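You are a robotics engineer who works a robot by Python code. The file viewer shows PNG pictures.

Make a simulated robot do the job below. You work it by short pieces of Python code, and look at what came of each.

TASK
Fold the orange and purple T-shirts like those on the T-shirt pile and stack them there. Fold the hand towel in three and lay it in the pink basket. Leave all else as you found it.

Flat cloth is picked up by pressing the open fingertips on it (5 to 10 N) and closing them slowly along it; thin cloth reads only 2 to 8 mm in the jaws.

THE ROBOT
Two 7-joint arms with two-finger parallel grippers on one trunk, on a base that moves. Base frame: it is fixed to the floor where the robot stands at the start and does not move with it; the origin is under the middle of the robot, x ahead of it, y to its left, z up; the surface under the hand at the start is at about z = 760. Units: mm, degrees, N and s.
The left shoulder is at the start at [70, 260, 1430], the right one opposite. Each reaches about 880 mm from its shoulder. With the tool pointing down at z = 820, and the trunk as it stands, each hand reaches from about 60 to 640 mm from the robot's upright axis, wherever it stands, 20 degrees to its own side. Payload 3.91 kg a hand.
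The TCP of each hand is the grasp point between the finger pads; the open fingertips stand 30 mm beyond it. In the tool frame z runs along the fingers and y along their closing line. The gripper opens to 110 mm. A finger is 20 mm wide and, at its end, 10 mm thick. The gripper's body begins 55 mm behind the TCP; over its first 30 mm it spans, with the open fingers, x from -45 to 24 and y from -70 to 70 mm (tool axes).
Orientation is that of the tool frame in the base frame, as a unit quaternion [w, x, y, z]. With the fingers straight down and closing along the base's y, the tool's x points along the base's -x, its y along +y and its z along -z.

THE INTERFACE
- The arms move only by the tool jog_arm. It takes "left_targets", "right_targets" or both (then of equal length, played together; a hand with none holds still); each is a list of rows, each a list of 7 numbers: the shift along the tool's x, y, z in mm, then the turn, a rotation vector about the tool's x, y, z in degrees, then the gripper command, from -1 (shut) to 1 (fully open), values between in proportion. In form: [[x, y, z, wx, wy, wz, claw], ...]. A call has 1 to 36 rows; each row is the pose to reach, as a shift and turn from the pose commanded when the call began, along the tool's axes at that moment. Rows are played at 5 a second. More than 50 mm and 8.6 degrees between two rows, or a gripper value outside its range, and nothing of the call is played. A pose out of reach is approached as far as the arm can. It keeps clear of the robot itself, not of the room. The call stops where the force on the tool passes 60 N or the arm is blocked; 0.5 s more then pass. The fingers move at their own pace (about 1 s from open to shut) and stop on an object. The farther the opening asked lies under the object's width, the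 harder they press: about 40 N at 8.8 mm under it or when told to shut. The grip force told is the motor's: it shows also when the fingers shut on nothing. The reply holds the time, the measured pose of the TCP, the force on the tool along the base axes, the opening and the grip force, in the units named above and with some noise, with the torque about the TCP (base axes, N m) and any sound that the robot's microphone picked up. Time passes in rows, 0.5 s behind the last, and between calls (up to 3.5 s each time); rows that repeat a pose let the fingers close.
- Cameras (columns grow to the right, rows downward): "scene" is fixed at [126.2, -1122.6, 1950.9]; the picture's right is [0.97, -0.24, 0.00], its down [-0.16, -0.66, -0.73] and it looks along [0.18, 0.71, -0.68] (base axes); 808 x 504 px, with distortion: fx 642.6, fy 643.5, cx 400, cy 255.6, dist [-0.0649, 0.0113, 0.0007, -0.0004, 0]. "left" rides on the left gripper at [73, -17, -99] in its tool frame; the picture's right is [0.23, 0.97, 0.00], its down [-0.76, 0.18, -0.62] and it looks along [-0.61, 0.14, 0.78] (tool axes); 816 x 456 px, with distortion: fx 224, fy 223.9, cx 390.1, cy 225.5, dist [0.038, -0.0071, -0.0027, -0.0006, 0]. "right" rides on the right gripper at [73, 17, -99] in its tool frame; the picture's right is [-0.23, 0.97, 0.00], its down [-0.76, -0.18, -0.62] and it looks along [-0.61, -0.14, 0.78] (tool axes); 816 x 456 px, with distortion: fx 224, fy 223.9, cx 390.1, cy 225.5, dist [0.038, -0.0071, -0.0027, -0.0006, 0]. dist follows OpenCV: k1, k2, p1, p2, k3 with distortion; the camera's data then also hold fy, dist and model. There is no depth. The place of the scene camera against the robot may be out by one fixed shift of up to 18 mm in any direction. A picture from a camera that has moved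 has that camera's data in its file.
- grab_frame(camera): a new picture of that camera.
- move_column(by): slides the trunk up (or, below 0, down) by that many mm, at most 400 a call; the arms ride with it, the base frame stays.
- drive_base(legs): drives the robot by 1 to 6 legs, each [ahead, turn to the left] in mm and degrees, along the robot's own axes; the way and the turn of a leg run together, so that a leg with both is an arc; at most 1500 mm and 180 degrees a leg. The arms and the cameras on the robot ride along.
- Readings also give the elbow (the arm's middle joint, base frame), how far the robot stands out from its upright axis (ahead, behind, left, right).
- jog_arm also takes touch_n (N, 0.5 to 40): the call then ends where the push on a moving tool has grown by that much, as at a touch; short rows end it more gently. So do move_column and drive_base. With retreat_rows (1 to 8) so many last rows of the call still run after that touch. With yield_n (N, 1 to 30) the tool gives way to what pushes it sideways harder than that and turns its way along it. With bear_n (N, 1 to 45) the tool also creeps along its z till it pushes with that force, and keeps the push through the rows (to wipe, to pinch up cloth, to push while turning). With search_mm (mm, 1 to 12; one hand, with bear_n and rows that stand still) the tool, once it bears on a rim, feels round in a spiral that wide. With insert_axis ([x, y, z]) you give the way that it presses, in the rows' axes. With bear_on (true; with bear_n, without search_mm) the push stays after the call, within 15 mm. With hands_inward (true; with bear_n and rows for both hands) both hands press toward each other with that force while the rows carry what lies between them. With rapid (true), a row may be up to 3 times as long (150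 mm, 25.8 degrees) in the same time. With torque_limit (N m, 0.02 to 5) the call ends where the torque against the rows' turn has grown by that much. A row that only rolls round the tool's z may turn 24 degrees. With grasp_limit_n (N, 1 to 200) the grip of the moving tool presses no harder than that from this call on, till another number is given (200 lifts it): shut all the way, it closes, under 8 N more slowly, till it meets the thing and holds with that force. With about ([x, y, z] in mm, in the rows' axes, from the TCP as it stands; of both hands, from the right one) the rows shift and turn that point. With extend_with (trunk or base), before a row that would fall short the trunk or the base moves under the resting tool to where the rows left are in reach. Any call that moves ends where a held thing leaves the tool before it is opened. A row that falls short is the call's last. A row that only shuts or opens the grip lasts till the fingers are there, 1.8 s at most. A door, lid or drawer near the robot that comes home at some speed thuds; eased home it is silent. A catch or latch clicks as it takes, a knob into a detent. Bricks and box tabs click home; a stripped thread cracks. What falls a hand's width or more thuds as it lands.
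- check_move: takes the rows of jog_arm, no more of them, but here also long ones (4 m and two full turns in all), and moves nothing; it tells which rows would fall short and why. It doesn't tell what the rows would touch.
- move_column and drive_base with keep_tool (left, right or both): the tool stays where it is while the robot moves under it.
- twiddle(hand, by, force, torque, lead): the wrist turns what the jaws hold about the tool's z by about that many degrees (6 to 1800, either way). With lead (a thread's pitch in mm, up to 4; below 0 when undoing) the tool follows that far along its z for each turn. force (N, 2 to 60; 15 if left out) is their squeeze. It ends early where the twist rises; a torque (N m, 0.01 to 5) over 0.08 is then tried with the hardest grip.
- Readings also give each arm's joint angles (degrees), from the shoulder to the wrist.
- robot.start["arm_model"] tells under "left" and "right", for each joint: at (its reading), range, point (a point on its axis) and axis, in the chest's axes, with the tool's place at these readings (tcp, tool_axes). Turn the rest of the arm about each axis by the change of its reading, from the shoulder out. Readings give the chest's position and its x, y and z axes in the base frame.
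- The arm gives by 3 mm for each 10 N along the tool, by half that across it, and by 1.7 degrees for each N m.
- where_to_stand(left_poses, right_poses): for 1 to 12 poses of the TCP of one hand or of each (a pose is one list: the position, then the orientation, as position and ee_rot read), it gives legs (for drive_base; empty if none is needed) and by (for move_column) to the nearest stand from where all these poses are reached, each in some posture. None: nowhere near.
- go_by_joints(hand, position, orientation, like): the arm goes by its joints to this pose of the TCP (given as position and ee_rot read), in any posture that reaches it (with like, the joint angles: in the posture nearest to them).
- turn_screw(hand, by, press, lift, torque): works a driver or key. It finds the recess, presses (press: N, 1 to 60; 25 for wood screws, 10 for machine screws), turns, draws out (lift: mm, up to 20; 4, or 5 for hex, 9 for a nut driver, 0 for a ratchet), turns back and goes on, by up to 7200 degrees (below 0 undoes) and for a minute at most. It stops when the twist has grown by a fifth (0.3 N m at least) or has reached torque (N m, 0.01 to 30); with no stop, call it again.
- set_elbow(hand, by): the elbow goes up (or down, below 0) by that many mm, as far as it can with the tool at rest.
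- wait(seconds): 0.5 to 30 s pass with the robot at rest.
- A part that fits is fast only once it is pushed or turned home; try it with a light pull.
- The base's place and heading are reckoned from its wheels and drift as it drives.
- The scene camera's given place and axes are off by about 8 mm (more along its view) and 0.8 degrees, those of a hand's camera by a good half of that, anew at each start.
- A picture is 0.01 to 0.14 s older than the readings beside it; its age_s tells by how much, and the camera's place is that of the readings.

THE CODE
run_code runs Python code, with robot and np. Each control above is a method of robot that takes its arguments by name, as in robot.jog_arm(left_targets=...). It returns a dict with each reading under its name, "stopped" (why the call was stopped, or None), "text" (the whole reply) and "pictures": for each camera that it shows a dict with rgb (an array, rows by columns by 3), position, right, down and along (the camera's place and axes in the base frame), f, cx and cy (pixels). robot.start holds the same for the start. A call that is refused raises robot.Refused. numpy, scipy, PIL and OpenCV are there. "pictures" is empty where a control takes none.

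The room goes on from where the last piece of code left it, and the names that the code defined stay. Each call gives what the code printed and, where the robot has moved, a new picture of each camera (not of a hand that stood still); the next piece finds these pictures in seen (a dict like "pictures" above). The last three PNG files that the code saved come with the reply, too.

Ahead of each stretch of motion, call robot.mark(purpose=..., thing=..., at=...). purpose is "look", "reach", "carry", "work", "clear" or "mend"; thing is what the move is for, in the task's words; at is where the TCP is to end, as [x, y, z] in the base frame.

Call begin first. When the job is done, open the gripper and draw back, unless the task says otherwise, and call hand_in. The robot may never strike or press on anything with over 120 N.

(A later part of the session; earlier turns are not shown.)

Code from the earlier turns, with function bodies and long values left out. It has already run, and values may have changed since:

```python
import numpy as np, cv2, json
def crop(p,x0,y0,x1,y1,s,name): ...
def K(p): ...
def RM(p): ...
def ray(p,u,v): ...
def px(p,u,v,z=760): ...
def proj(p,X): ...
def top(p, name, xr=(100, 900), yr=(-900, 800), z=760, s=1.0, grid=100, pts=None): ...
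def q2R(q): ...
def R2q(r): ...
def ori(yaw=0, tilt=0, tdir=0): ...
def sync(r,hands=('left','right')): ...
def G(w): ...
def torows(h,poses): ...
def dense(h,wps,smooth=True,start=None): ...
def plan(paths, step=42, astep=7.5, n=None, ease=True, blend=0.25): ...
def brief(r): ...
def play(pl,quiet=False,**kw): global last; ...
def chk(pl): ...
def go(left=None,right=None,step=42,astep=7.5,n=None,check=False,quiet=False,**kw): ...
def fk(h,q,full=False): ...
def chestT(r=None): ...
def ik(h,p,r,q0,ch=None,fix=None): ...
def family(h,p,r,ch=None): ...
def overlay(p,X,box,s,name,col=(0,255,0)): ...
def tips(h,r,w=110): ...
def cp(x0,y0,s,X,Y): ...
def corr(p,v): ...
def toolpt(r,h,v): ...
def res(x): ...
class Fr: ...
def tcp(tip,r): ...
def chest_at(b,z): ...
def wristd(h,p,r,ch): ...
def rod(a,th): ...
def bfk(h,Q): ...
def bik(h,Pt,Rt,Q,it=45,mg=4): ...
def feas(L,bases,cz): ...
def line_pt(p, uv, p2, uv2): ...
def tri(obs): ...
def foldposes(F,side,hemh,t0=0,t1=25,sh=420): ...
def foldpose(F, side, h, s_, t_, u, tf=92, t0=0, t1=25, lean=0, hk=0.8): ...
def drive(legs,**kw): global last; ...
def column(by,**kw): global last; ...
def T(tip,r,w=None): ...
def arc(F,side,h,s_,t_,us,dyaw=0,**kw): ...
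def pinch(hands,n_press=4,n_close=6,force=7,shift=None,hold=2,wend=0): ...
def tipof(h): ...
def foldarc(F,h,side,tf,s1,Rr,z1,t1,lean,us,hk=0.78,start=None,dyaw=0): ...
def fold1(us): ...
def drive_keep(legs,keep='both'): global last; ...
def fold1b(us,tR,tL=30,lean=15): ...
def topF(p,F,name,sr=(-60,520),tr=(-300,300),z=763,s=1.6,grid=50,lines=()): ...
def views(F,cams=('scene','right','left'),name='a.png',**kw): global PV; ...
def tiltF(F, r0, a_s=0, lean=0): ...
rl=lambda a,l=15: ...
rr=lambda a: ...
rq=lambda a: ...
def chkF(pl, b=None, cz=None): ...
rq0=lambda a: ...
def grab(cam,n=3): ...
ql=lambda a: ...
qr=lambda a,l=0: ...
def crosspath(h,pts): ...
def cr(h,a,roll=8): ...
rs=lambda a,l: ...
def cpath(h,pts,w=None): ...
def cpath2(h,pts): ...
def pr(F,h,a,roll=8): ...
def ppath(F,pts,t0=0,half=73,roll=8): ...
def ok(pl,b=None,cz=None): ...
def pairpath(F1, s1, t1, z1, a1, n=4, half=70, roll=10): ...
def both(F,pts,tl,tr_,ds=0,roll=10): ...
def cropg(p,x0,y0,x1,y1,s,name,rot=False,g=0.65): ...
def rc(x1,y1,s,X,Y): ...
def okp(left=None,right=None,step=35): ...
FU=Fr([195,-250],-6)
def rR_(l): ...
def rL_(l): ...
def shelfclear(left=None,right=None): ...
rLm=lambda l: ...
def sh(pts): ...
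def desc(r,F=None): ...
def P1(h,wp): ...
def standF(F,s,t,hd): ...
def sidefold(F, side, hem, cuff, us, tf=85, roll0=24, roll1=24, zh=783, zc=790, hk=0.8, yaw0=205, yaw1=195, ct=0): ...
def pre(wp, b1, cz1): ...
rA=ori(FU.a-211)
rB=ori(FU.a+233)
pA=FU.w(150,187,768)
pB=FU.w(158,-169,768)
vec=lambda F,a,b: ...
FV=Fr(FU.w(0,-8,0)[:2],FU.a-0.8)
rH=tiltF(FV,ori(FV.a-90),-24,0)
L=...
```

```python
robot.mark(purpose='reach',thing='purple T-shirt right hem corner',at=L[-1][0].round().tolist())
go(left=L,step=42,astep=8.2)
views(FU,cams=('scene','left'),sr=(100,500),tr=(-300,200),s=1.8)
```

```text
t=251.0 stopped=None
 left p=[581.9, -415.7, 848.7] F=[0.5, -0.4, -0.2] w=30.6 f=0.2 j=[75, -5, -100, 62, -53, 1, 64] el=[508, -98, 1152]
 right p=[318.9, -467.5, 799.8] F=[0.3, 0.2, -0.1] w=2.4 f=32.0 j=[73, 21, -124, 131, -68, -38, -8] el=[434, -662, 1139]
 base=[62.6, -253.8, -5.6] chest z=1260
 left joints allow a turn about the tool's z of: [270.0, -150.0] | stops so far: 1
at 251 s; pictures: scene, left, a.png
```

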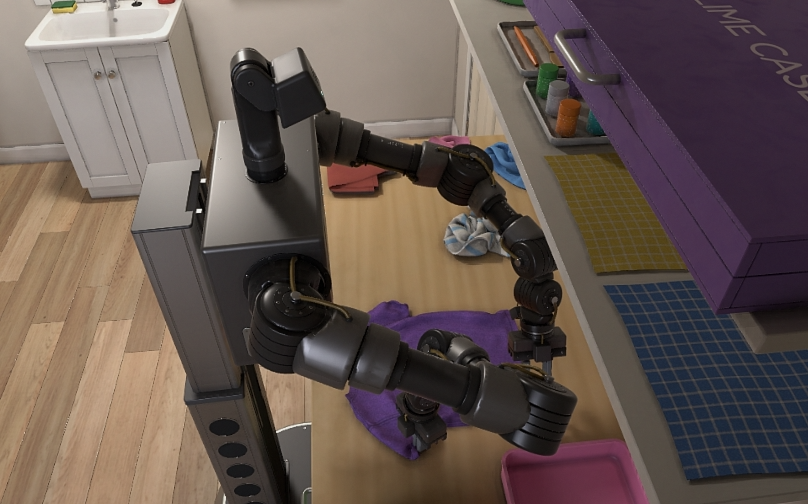

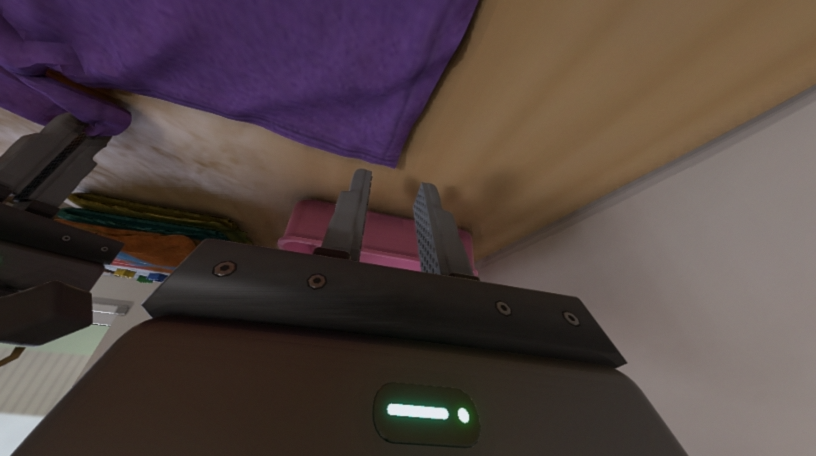

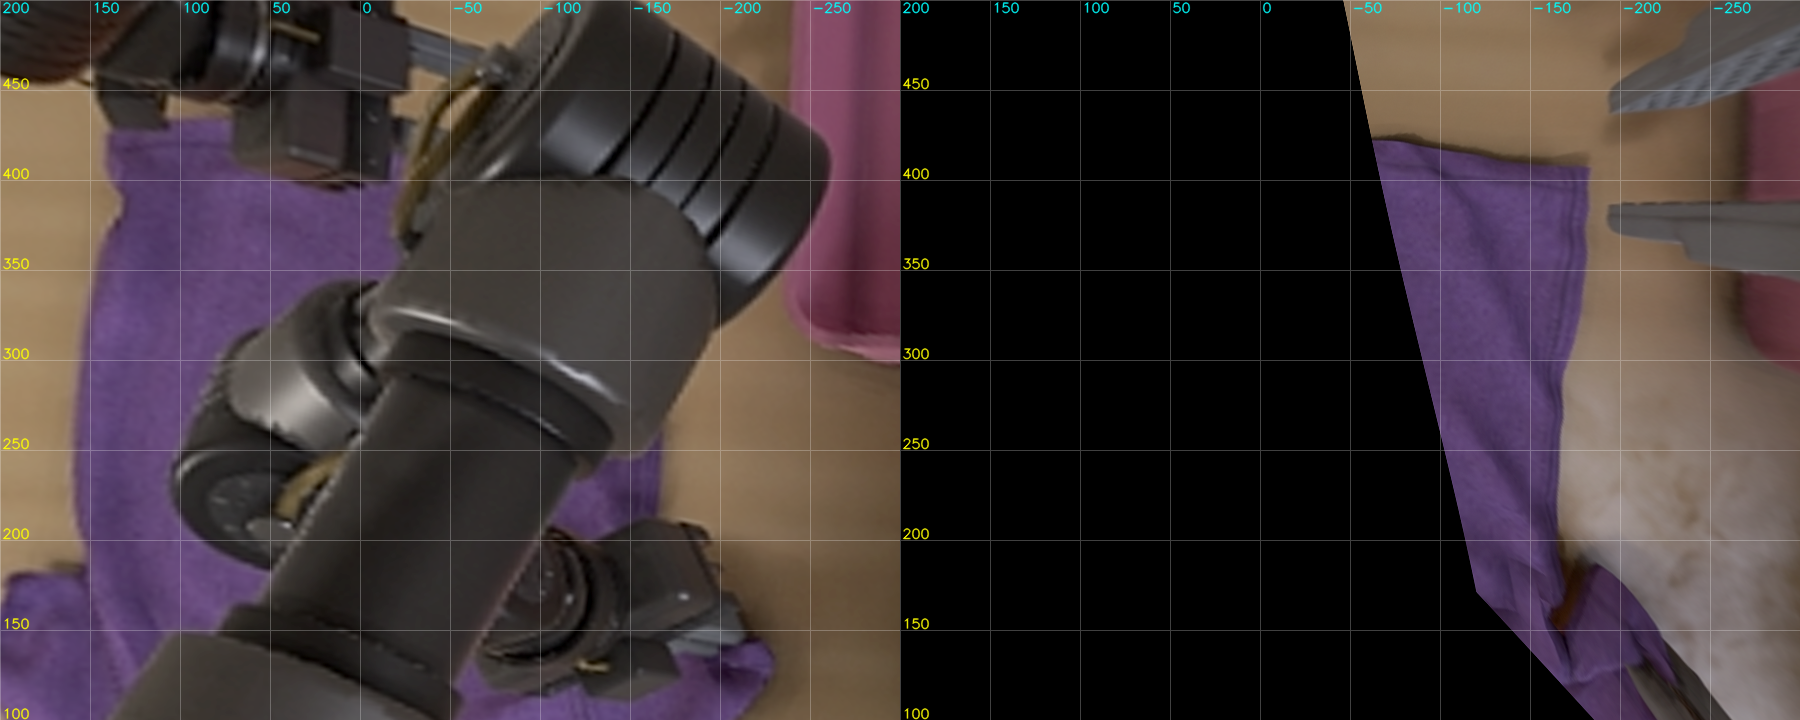

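```python
FV=Fr(FU.w(0,-6,0)[:2],FU.a-1.4)
L=[T(FU.w(400,-160,785),rH,30),T(FU.w(399,-166,770),rH,30)]
print(okp(L))
robot.mark(purpose='reach',thing='purple T-shirt right hem corner',at=L[-1][0].round().tolist())
go(left=L,step=24)
pinch(['left'],n_press=3,n_close=5,force=7,shift={'left':vec(FV,-11,0)})
print(FV.l(tipof('left')),tipof('left')[2],FV.l(tipof('right')))
```

```text
ok
t=252.4 stopped=None
 left p=[573.0, -447.7, 796.1] F=[-0.2, 0.9, -0.5] w=30.6 f=0.1 j=[69, -13, -104, 47, -49, 4, 59] el=[478, -151, 1124]
 right p=[318.8, -467.6, 799.7] F=[-0.2, -0.4, 0.1] w=2.4 f=31.7 j=[73, 21, -124, 131, -68, -38, -8] el=[434, -662, 1139]
 base=[62.6, -253.8, -5.6] chest z=1260
 left joints allow a turn about the tool's z of: [270.0, -160.0] | stops so far: 1
t=254.5 stopped=None
 left p=[565.2, -448.3, 793.5] F=[2.4, 0.3, 6.8] w=3.0 f=39.4 j=[69, -13, -103, 49, -49, 2, 59] el=[480, -143, 1121]
 right p=[318.5, -467.6, 799.8] F=[0.0, 0.0, -0.8] w=2.4 f=31.4 j=[73, 21, -124, 131, -68, -38, -8] el=[437, -666, 1143]
 base=[62.7, -253.8, -5.6] chest z=1260
 left joints allow a turn about the tool's z of: [270.0, -160.0] | stops so far: 1
[ 392.6380158  -155.17148295] 766.093636270722 [ 150.84285314 -196.37319995]
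at 255 s; pictures: scene, left
```

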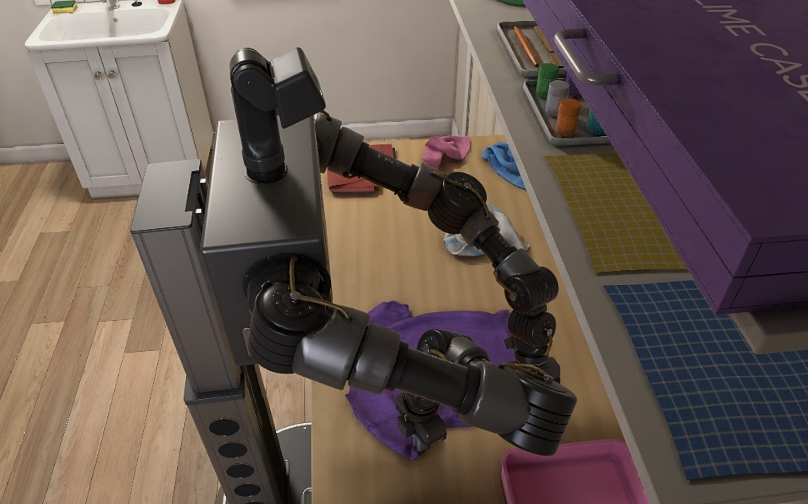

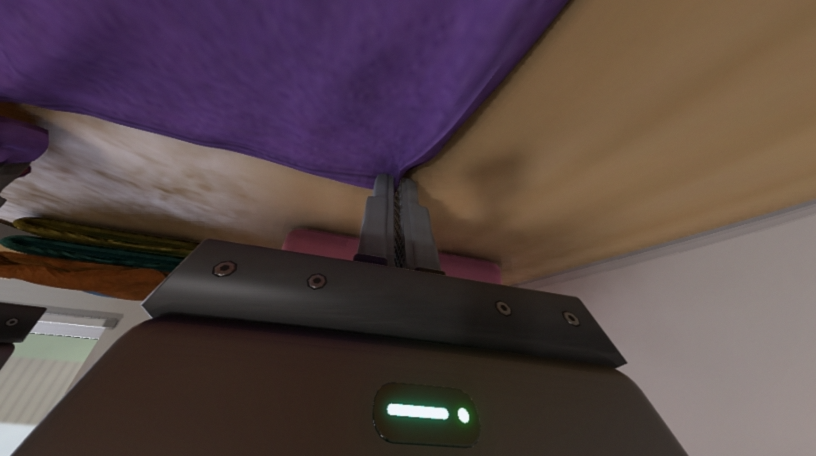

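```python
def sidefold2(F,side,us,tf=86,he=(27,782,34),ce=(6,796,-8),yaw0=205,yaw1=183,roll0=24,hk=0.82):
    hh='left' if side<0 else 'right'; ch='right' if side<0 else 'left'; out={hh:[],ch:[]}
    h0=tipof(hh); c0=tipof(ch); sh_,th_=F.l(h0); sc_,tc_=F.l(c0); th_*=side; tc_*=side
    for u in us:
        th=np.pi*u
        r=tiltF(F,ori(F.a+90*side),side*(roll0+(he[2]-roll0)*u),0)
        mid=(th_+he[0])/2; a=(th_-he[0])/2
        out[hh].append(T(F.w(sh_,side*(mid+a*np.cos(th)),h0[2]+hk*(th_-tf)*np.sin(th)+(he[1]-h0[2])*u),r))
        r=tiltF(F,ori(F.a-side*(yaw0+(yaw1-yaw0)*u)),-side*ce[2]*u,0)
        mid=(tc_+ce[0])/2; a=(tc_-ce[0])/2
        out[ch].append(T(F.w(sc_,side*(mid+a*np.cos(th)),c0[2]+hk*(tc_-tf)*np.sin(th)+(ce[1]-c0[2])*u),r))
    return out
P=sidefold2(FV,-1,np.linspace(0,1,9)[1:])
for h in P: print(h,[np.r_[FV.l(p+r.apply([0,0,30])),(p+r.apply([0,0,30]))[2]].round().tolist() for p,r,g in P[h]],desc(P[h][-1][1],FV))
print(okp(**P),shelfclear(**P))
```

```text
left [[393.0, -150.0, 790.0], [393.0, -136.0, 810.0], [393.0, -116.0, 824.0], [393.0, -91.0, 831.0], [393.0, -67.0, 828.0], [393.0, -46.0, 818.0], [393.0, -32.0, 802.0], [393.0, -27.0, 782.0]] x[0.0, 0.83, -0.56] y[1.0, -0.0, 0.0] z[-0.0, -0.56, -0.83]
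right [[151.0, -189.0, 811.0], [151.0, -168.0, 843.0], [151.0, -138.0, 865.0], [151.0, -101.0, 875.0], [151.0, -65.0, 871.0], [151.0, -34.0, 854.0], [151.0, -13.0, 828.0], [151.0, -6.0, 796.0]] x[1.0, 0.05, -0.01] y[0.05, -0.99, 0.14] z[-0.0, -0.14, -0.99]
ok {'left': 175, 'right': 78}
at 255 s; pictures: scene
```

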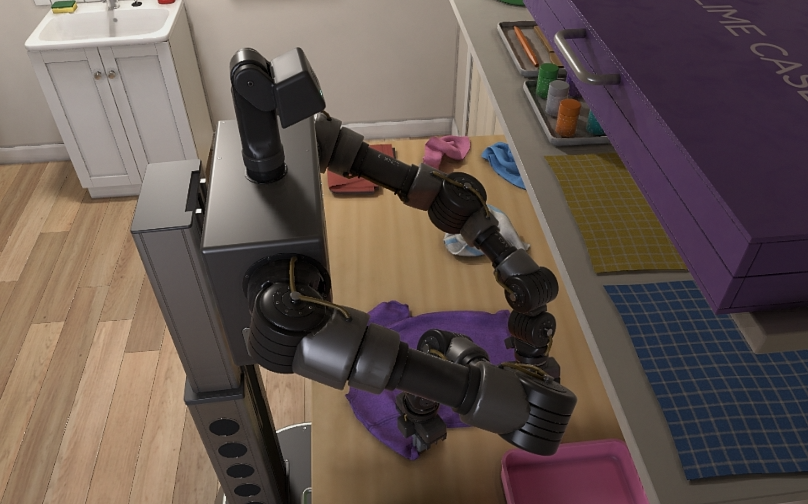

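```python
robot.mark(purpose='work',thing='purple T-shirt: fold the right side in',at=P['right'][-1][0].round().tolist())
go(**P,step=24)
views(FV,cams=('scene','left','right'),sr=(-60,500),tr=(-250,250),s=1.3,lines=(-86,86))
```

```text
t=257.8 stopped=None
 left p=[580.3, -317.8, 802.9] F=[-0.9, -0.3, -0.1] w=3.0 f=39.8 j=[67, 14, -98, 75, -42, 1, 54] el=[500, 30, 1106]
 right p=[344.2, -273.4, 821.0] F=[-0.4, -0.9, -0.1] w=2.4 f=31.8 j=[81, -17, -122, 108, -71, -12, 35] el=[464, -414, 1187]
 base=[62.6, -253.8, -5.6] chest z=1260
 left joints allow a turn about the tool's z of: [250.0, -150.0] | right joints allow a turn about the tool's z of: [140.0, -210.0] | stops so far: 1
at 258 s; pictures: scene, right, left, a.png
```

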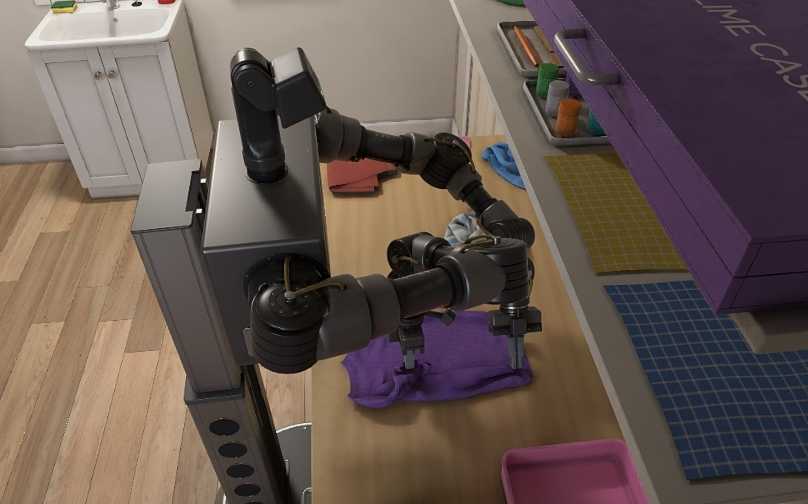

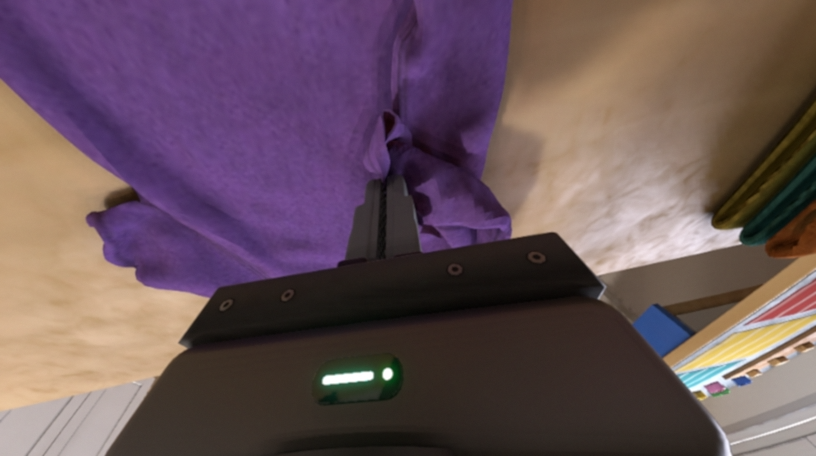

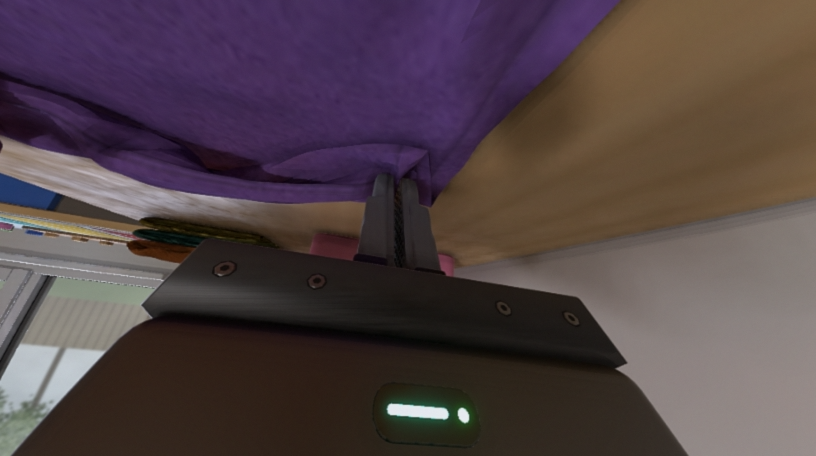

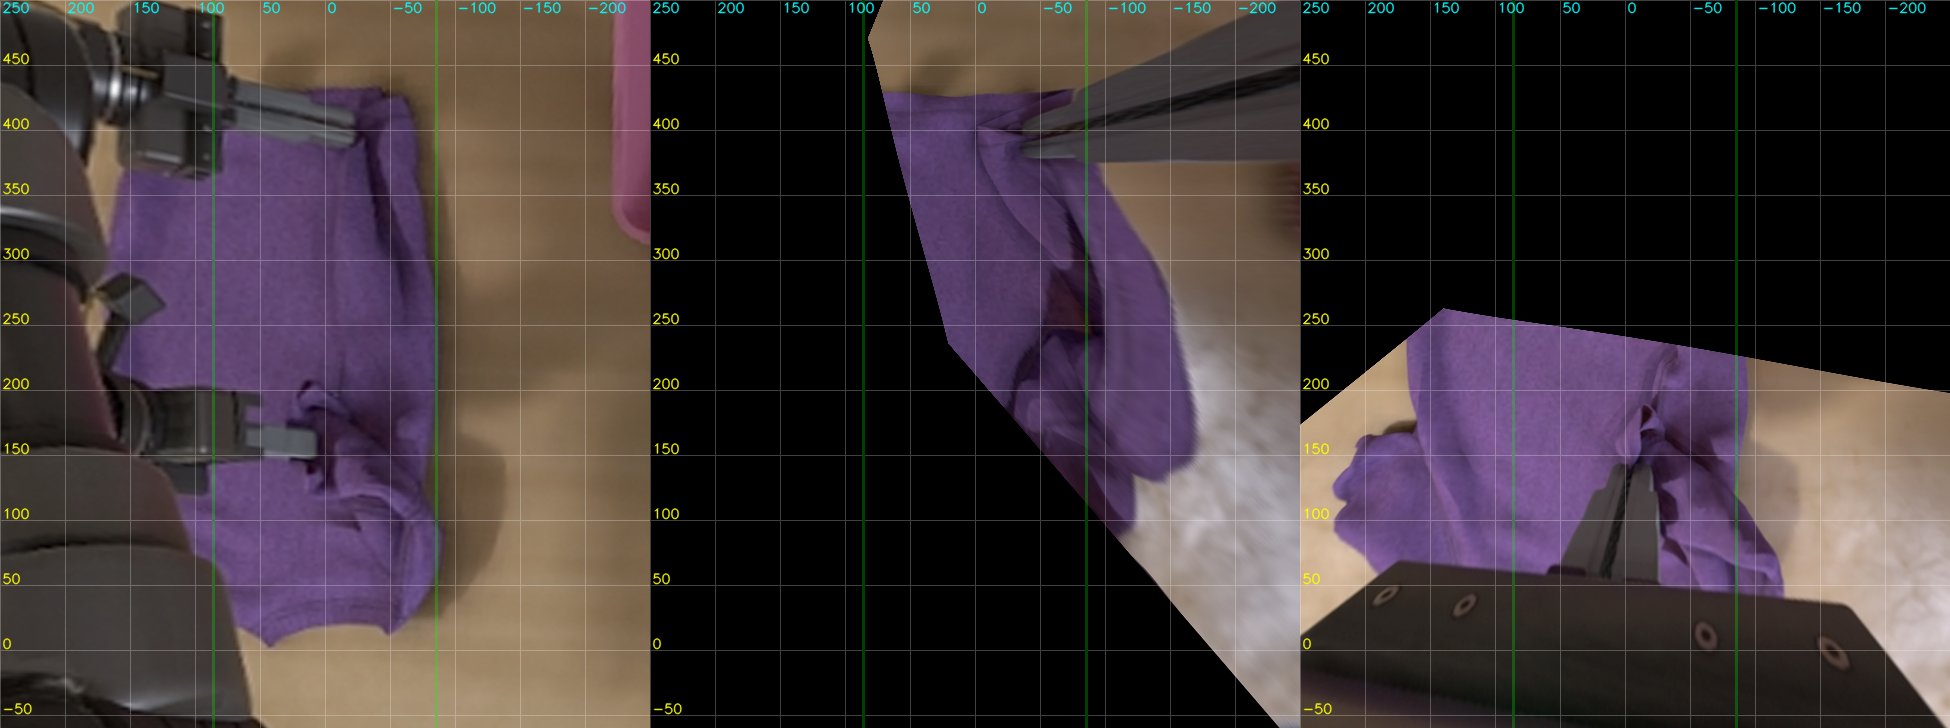

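```python
pS=grab('scene',6); cropg(pS,335,310,545,420,7,'a.png',g=0.55)
cropg(PV['right'],300,0,560,270,4,'b.png',g=0.6); cropg(PV['left'],0,40,500,250,3,'c.png',g=0.5)
```

```text
at 258 s; pictures: a.png, b.png, c.png
```

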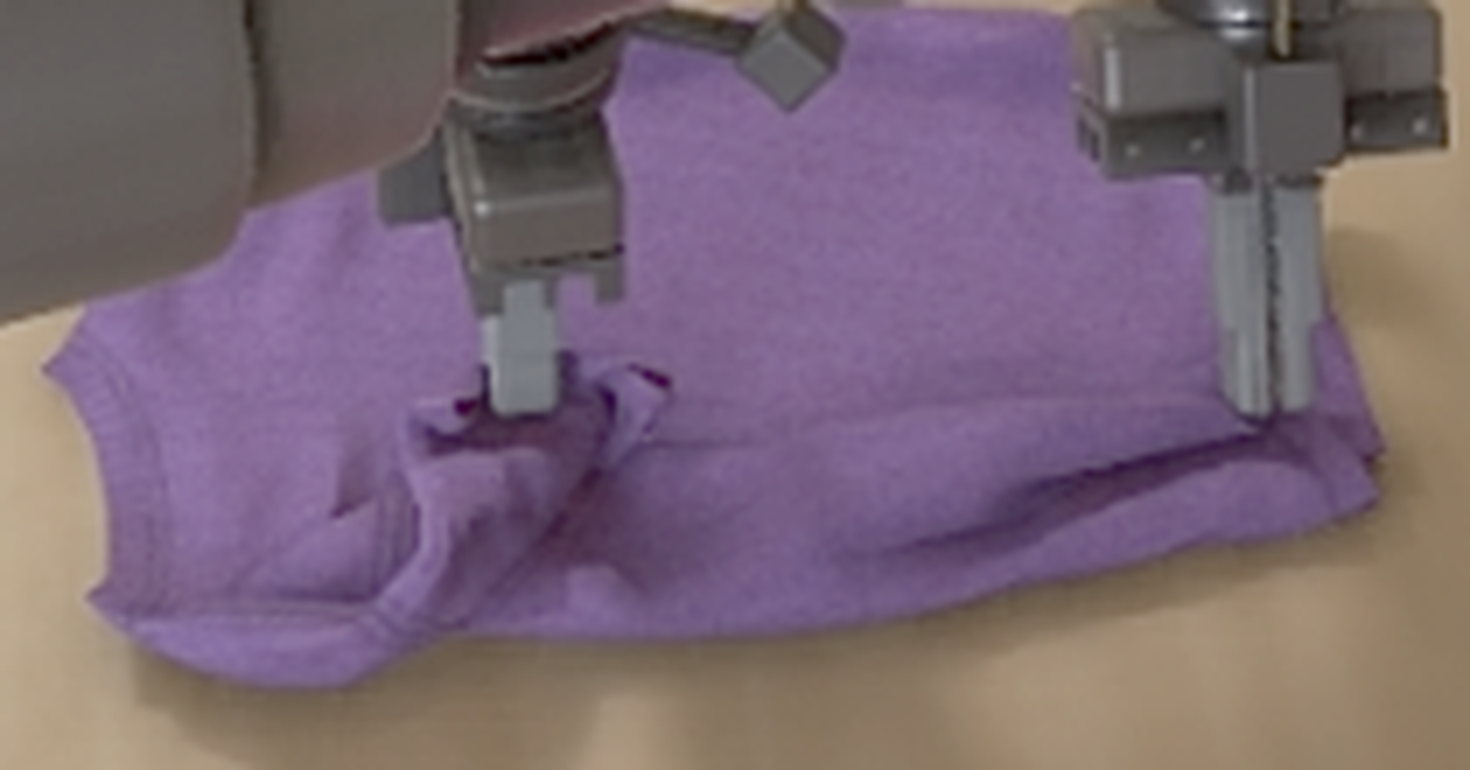

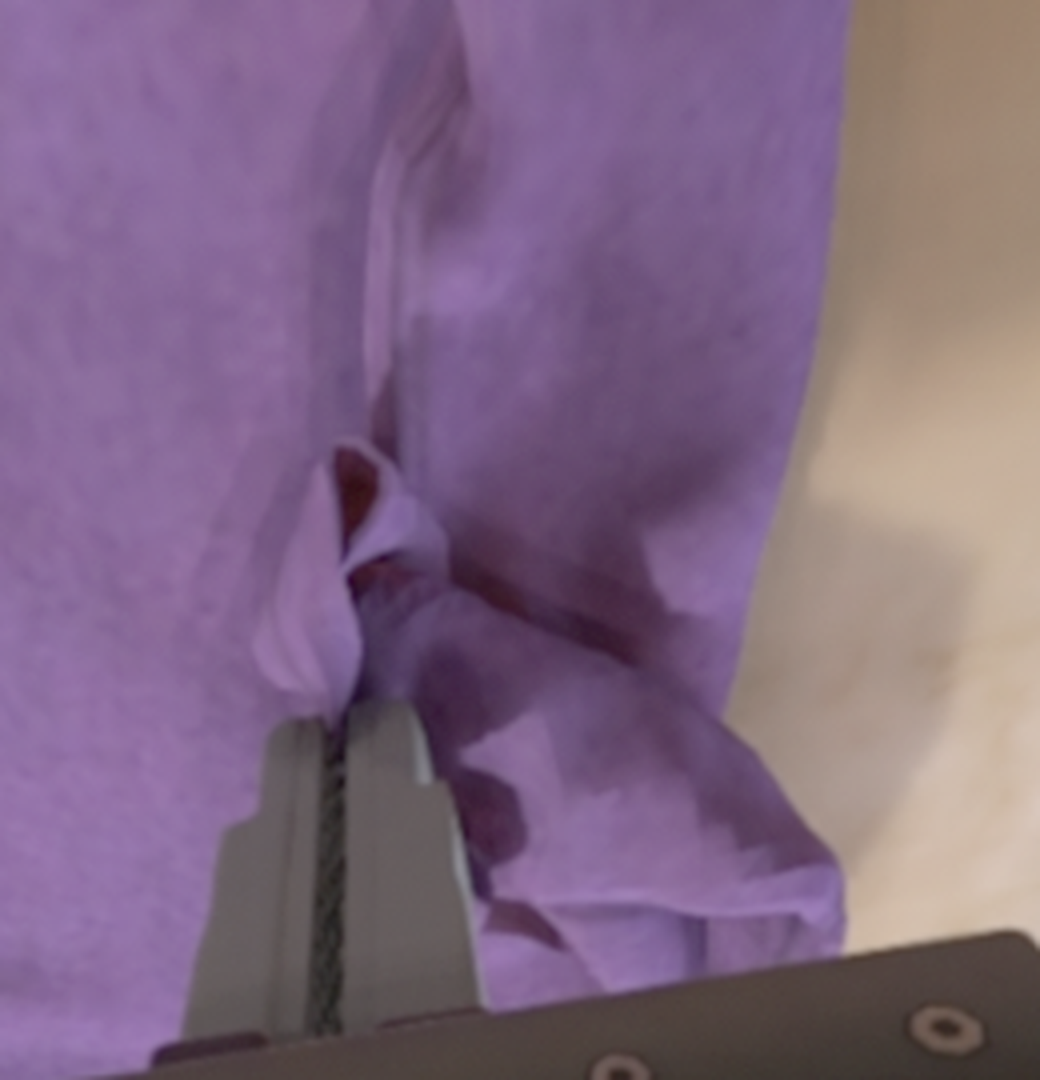

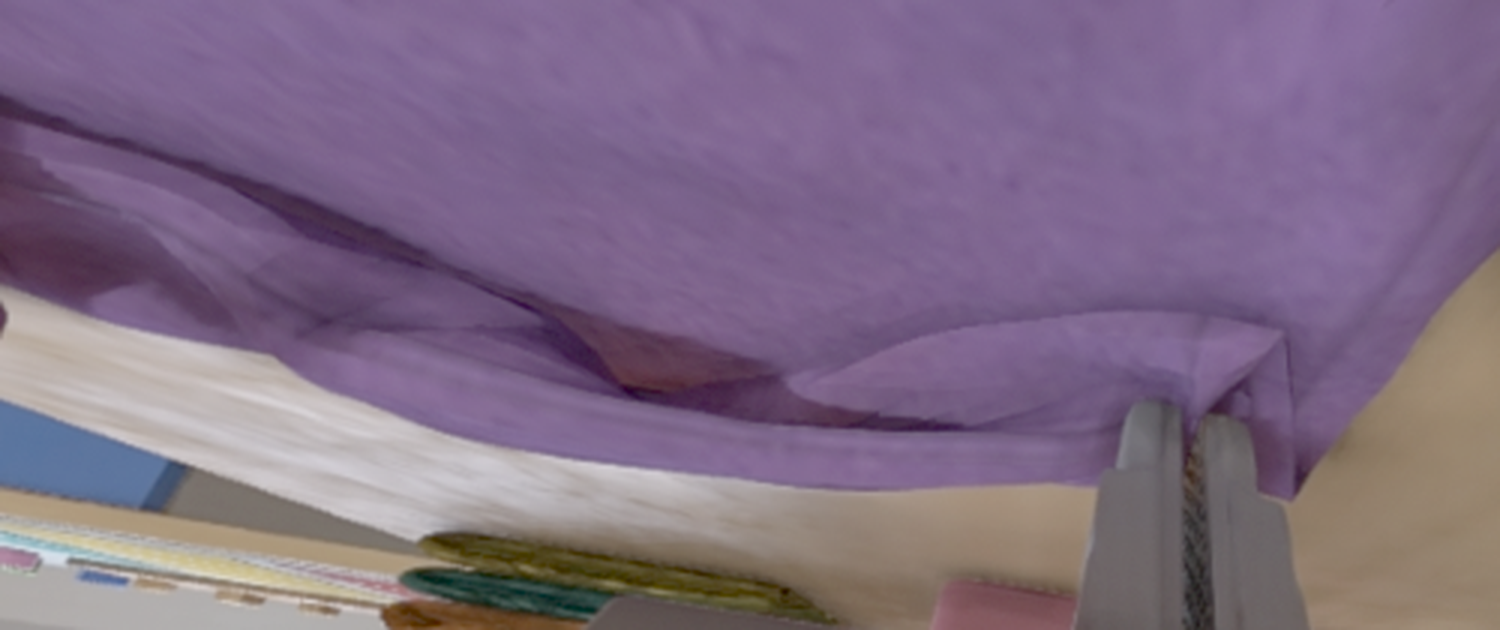

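```python
hl=lambda a: tiltF(FV,ori(FV.a-90),-a,0)
cr_=lambda a,y=183: tiltF(FV,ori(FV.a+y),-a,0)
L=[T(FV.w(395,-45,812),hl(38)),T(FV.w(397,-78,830),hl(42)),T(FV.w(398,-100,828),hl(44))]
Rr=[T(FV.w(144,-4,806),cr_(8,180)),T(FV.w(138,2,806),cr_(8,177)),T(FV.w(134,8,800),cr_(8,174))]
print(okp(L,Rr))
robot.mark(purpose='mend',thing='purple T-shirt: straighten the right flap',at=L[-1][0].round().tolist())
go(left=L,right=Rr,step=20)
pS=grab('scene',6); cropg(pS,335,310,545,420,7,'a.png',g=0.55)
views(FV,cams=('scene','left','right'),name='b.png',sr=(-60,500),tr=(-250,250),s=1.3,lines=(-86,86))
```

```text
ok
t=259.8 stopped=None
 left p=[577.9, -385.2, 844.7] F=[-0.8, 0.9, -0.2] w=3.0 f=40.3 j=[66, 10, -93, 73, -39, 5, 54] el=[504, 2, 1106]
 right p=[327.7, -264.3, 831.9] F=[0.5, 0.4, 0.3] w=2.4 f=31.9 j=[81, -19, -120, 110, -74, -12, 48] el=[458, -401, 1184]
 base=[62.6, -253.8, -5.6] chest z=1260
 left joints allow a turn about the tool's z of: [260.0, -160.0] | right joints allow a turn about the tool's z of: [120.0, -220.0] | stops so far: 1
at 260 s; pictures: scene, right, left, a.png, b.png
```

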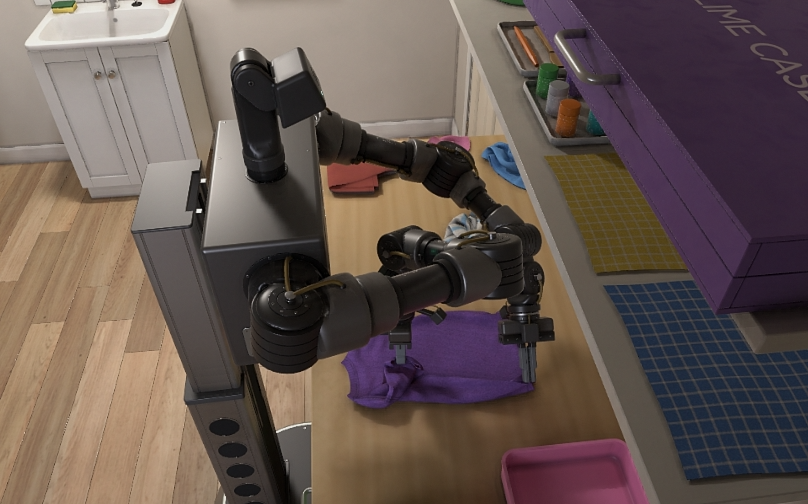

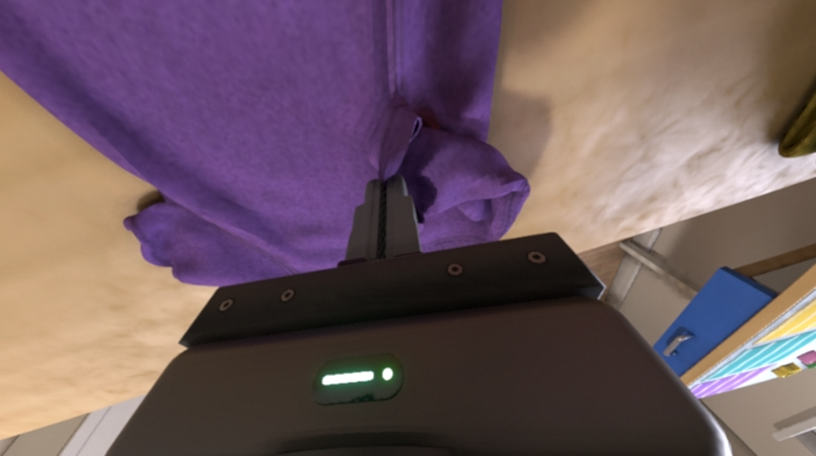

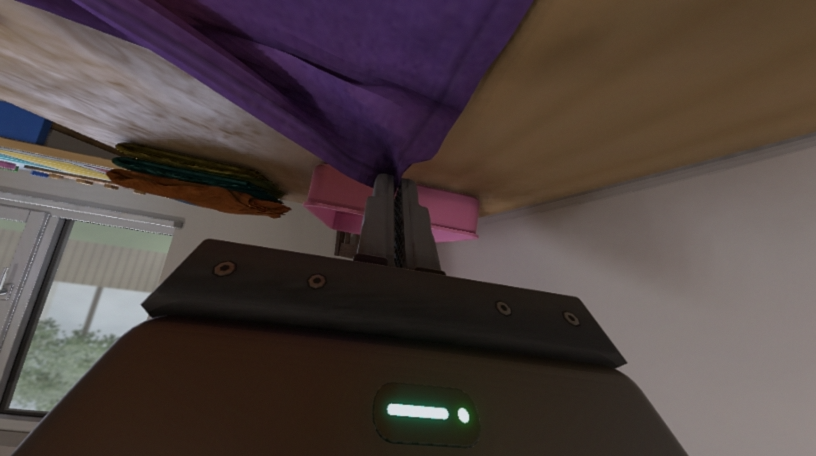

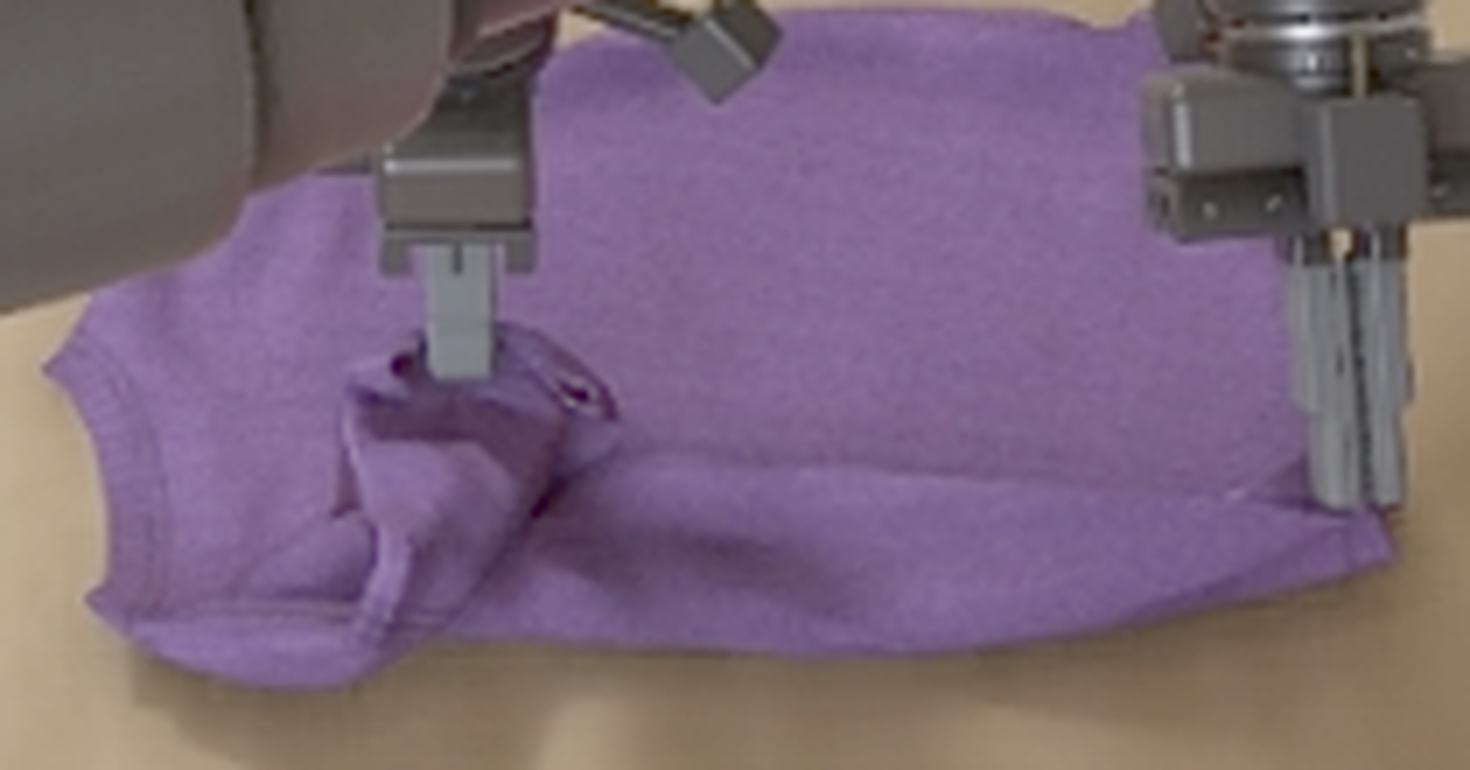

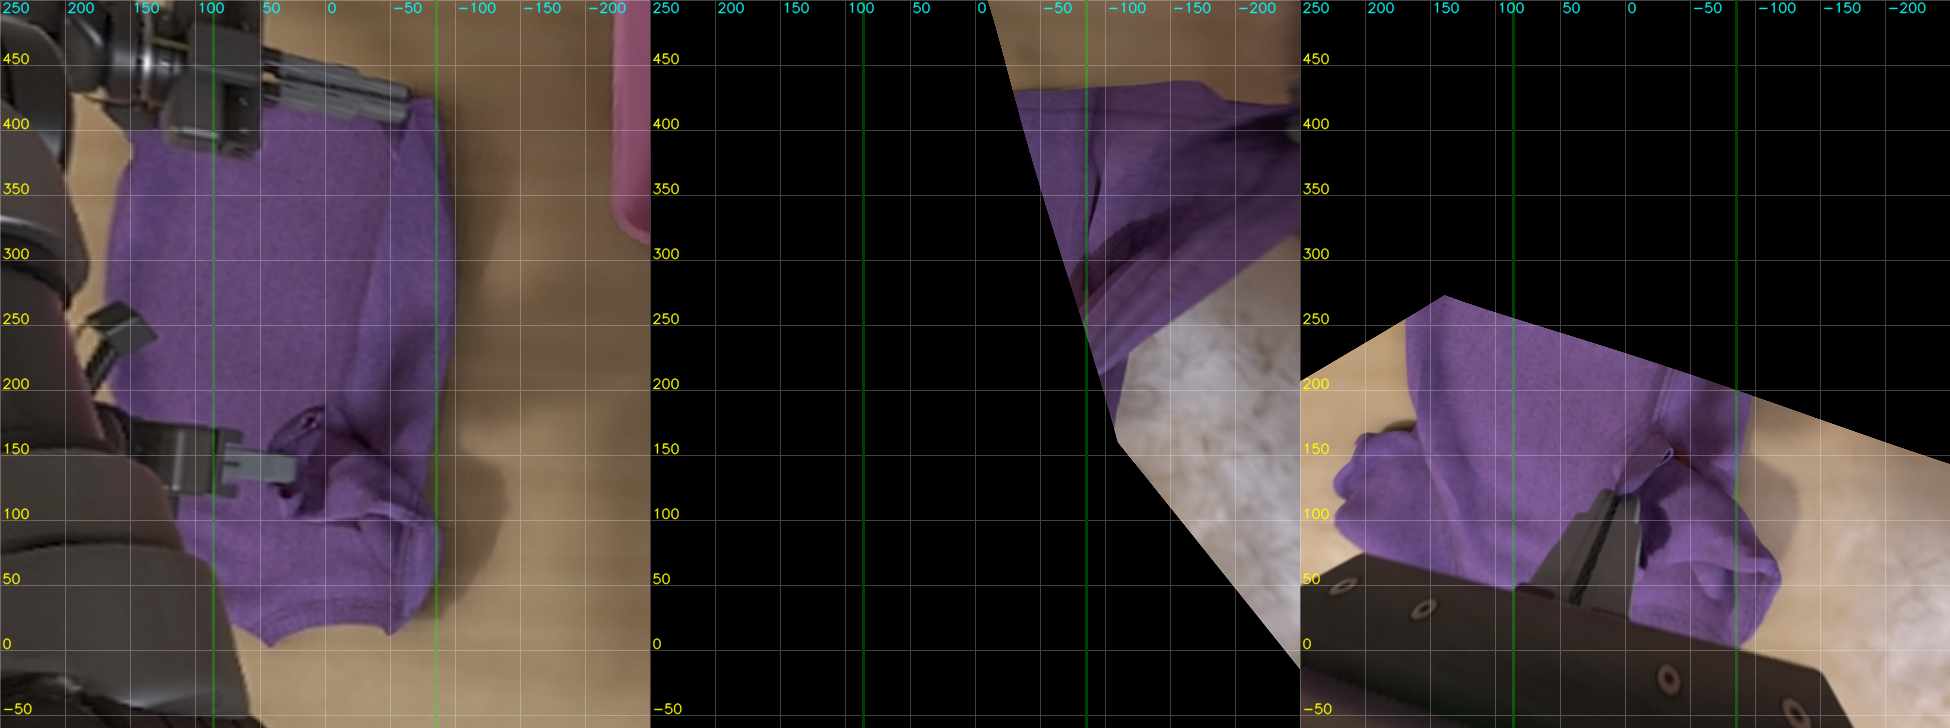

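```python
L=[T(FV.w(397,-84,829),hl(45),0),T(FV.w(396,-76,826),hl(45),16),T(FV.w(388,-62,814),hl(44),16),T(FV.w(385,-46,798),hl(42),16),T(FV.w(385,-32,782),hl(40),16),T(FV.w(385,-10,779),hl(38),16),T(FV.w(385,20,800),hl(32),16)]
Rr=[T(FV.w(140,15,792),cr_(6,174),0),T(FV.w(142,20,784),cr_(4,174),0),T(FV.w(142,21,781),cr_(3,174),14),T(FV.w(143,30,780),cr_(2,174),14),T(FV.w(144,42,779),cr_(0,174),14),T(FV.w(145,54,780),cr_(-2,174),14),T(FV.w(145,56,815),cr_(-4,176),14)]
L=[(p,r,-1 if g==G(0) else g) for p,r,g in L]; Rr=[(p,r,-1 if g==G(0) else g) for p,r,g in Rr]
print(G(0),G(14),okp(L,Rr))
```

```text
-1.0 -0.7454545454545455 ok
at 260 s; pictures: scene
```

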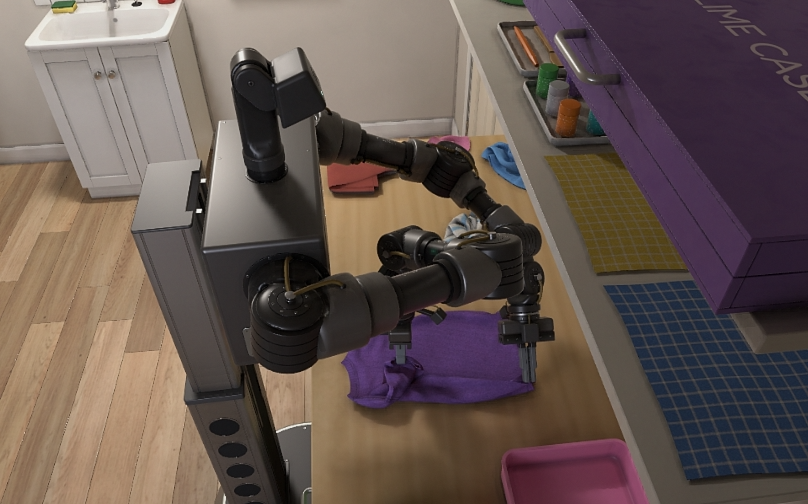

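```python
def rows(L,rep=()):
    out=[]
    for i,w in enumerate(L):
        out+= [w]*(1+list(rep).count(i))
    return out
robot.mark(purpose='work',thing='purple T-shirt: lay the right flap flat',at=L[-1][0].round().tolist())
Lr=[L[0],L[1],L[1],L[1],L[2],L[3],L[4],T(FV.w(385,-21,780),hl(39),16),L[5],L[6]]
Rq=[Rr[0],Rr[1],Rr[2],Rr[2],Rr[2],Rr[3],Rr[4],Rr[5],T(FV.w(145,57,792),cr_(-3,175),14),Rr[6]]
play({'left':Lr,'right':Rq})
pS=grab('scene',6); cropg(pS,335,310,545,420,7,'a.png',g=0.55)
views(FV,cams=('scene','left','right'),name='b.png',sr=(-60,500),tr=(-250,250),s=1.3,lines=(-86,86))
```

```text
t=262.5 stopped=None
 left p=[577.0, -269.0, 827.8] F=[0.3, -0.4, -0.1] w=16.2 f=0.0 j=[69, 21, -97, 85, -46, -1, 55] el=[502, 75, 1124]
 right p=[346.2, -225.1, 845.2] F=[-0.1, 0.1, 0.6] w=13.6 f=0.1 j=[81, -15, -116, 111, -68, -18, 41] el=[471, -422, 1195]
 base=[62.6, -253.8, -5.6] chest z=1259
 left joints allow a turn about the tool's z of: [250.0, -130.0] | right joints allow a turn about the tool's z of: [130.0, -210.0] | stops so far: 1
at 262 s; pictures: scene, right, left, a.png, b.png
```

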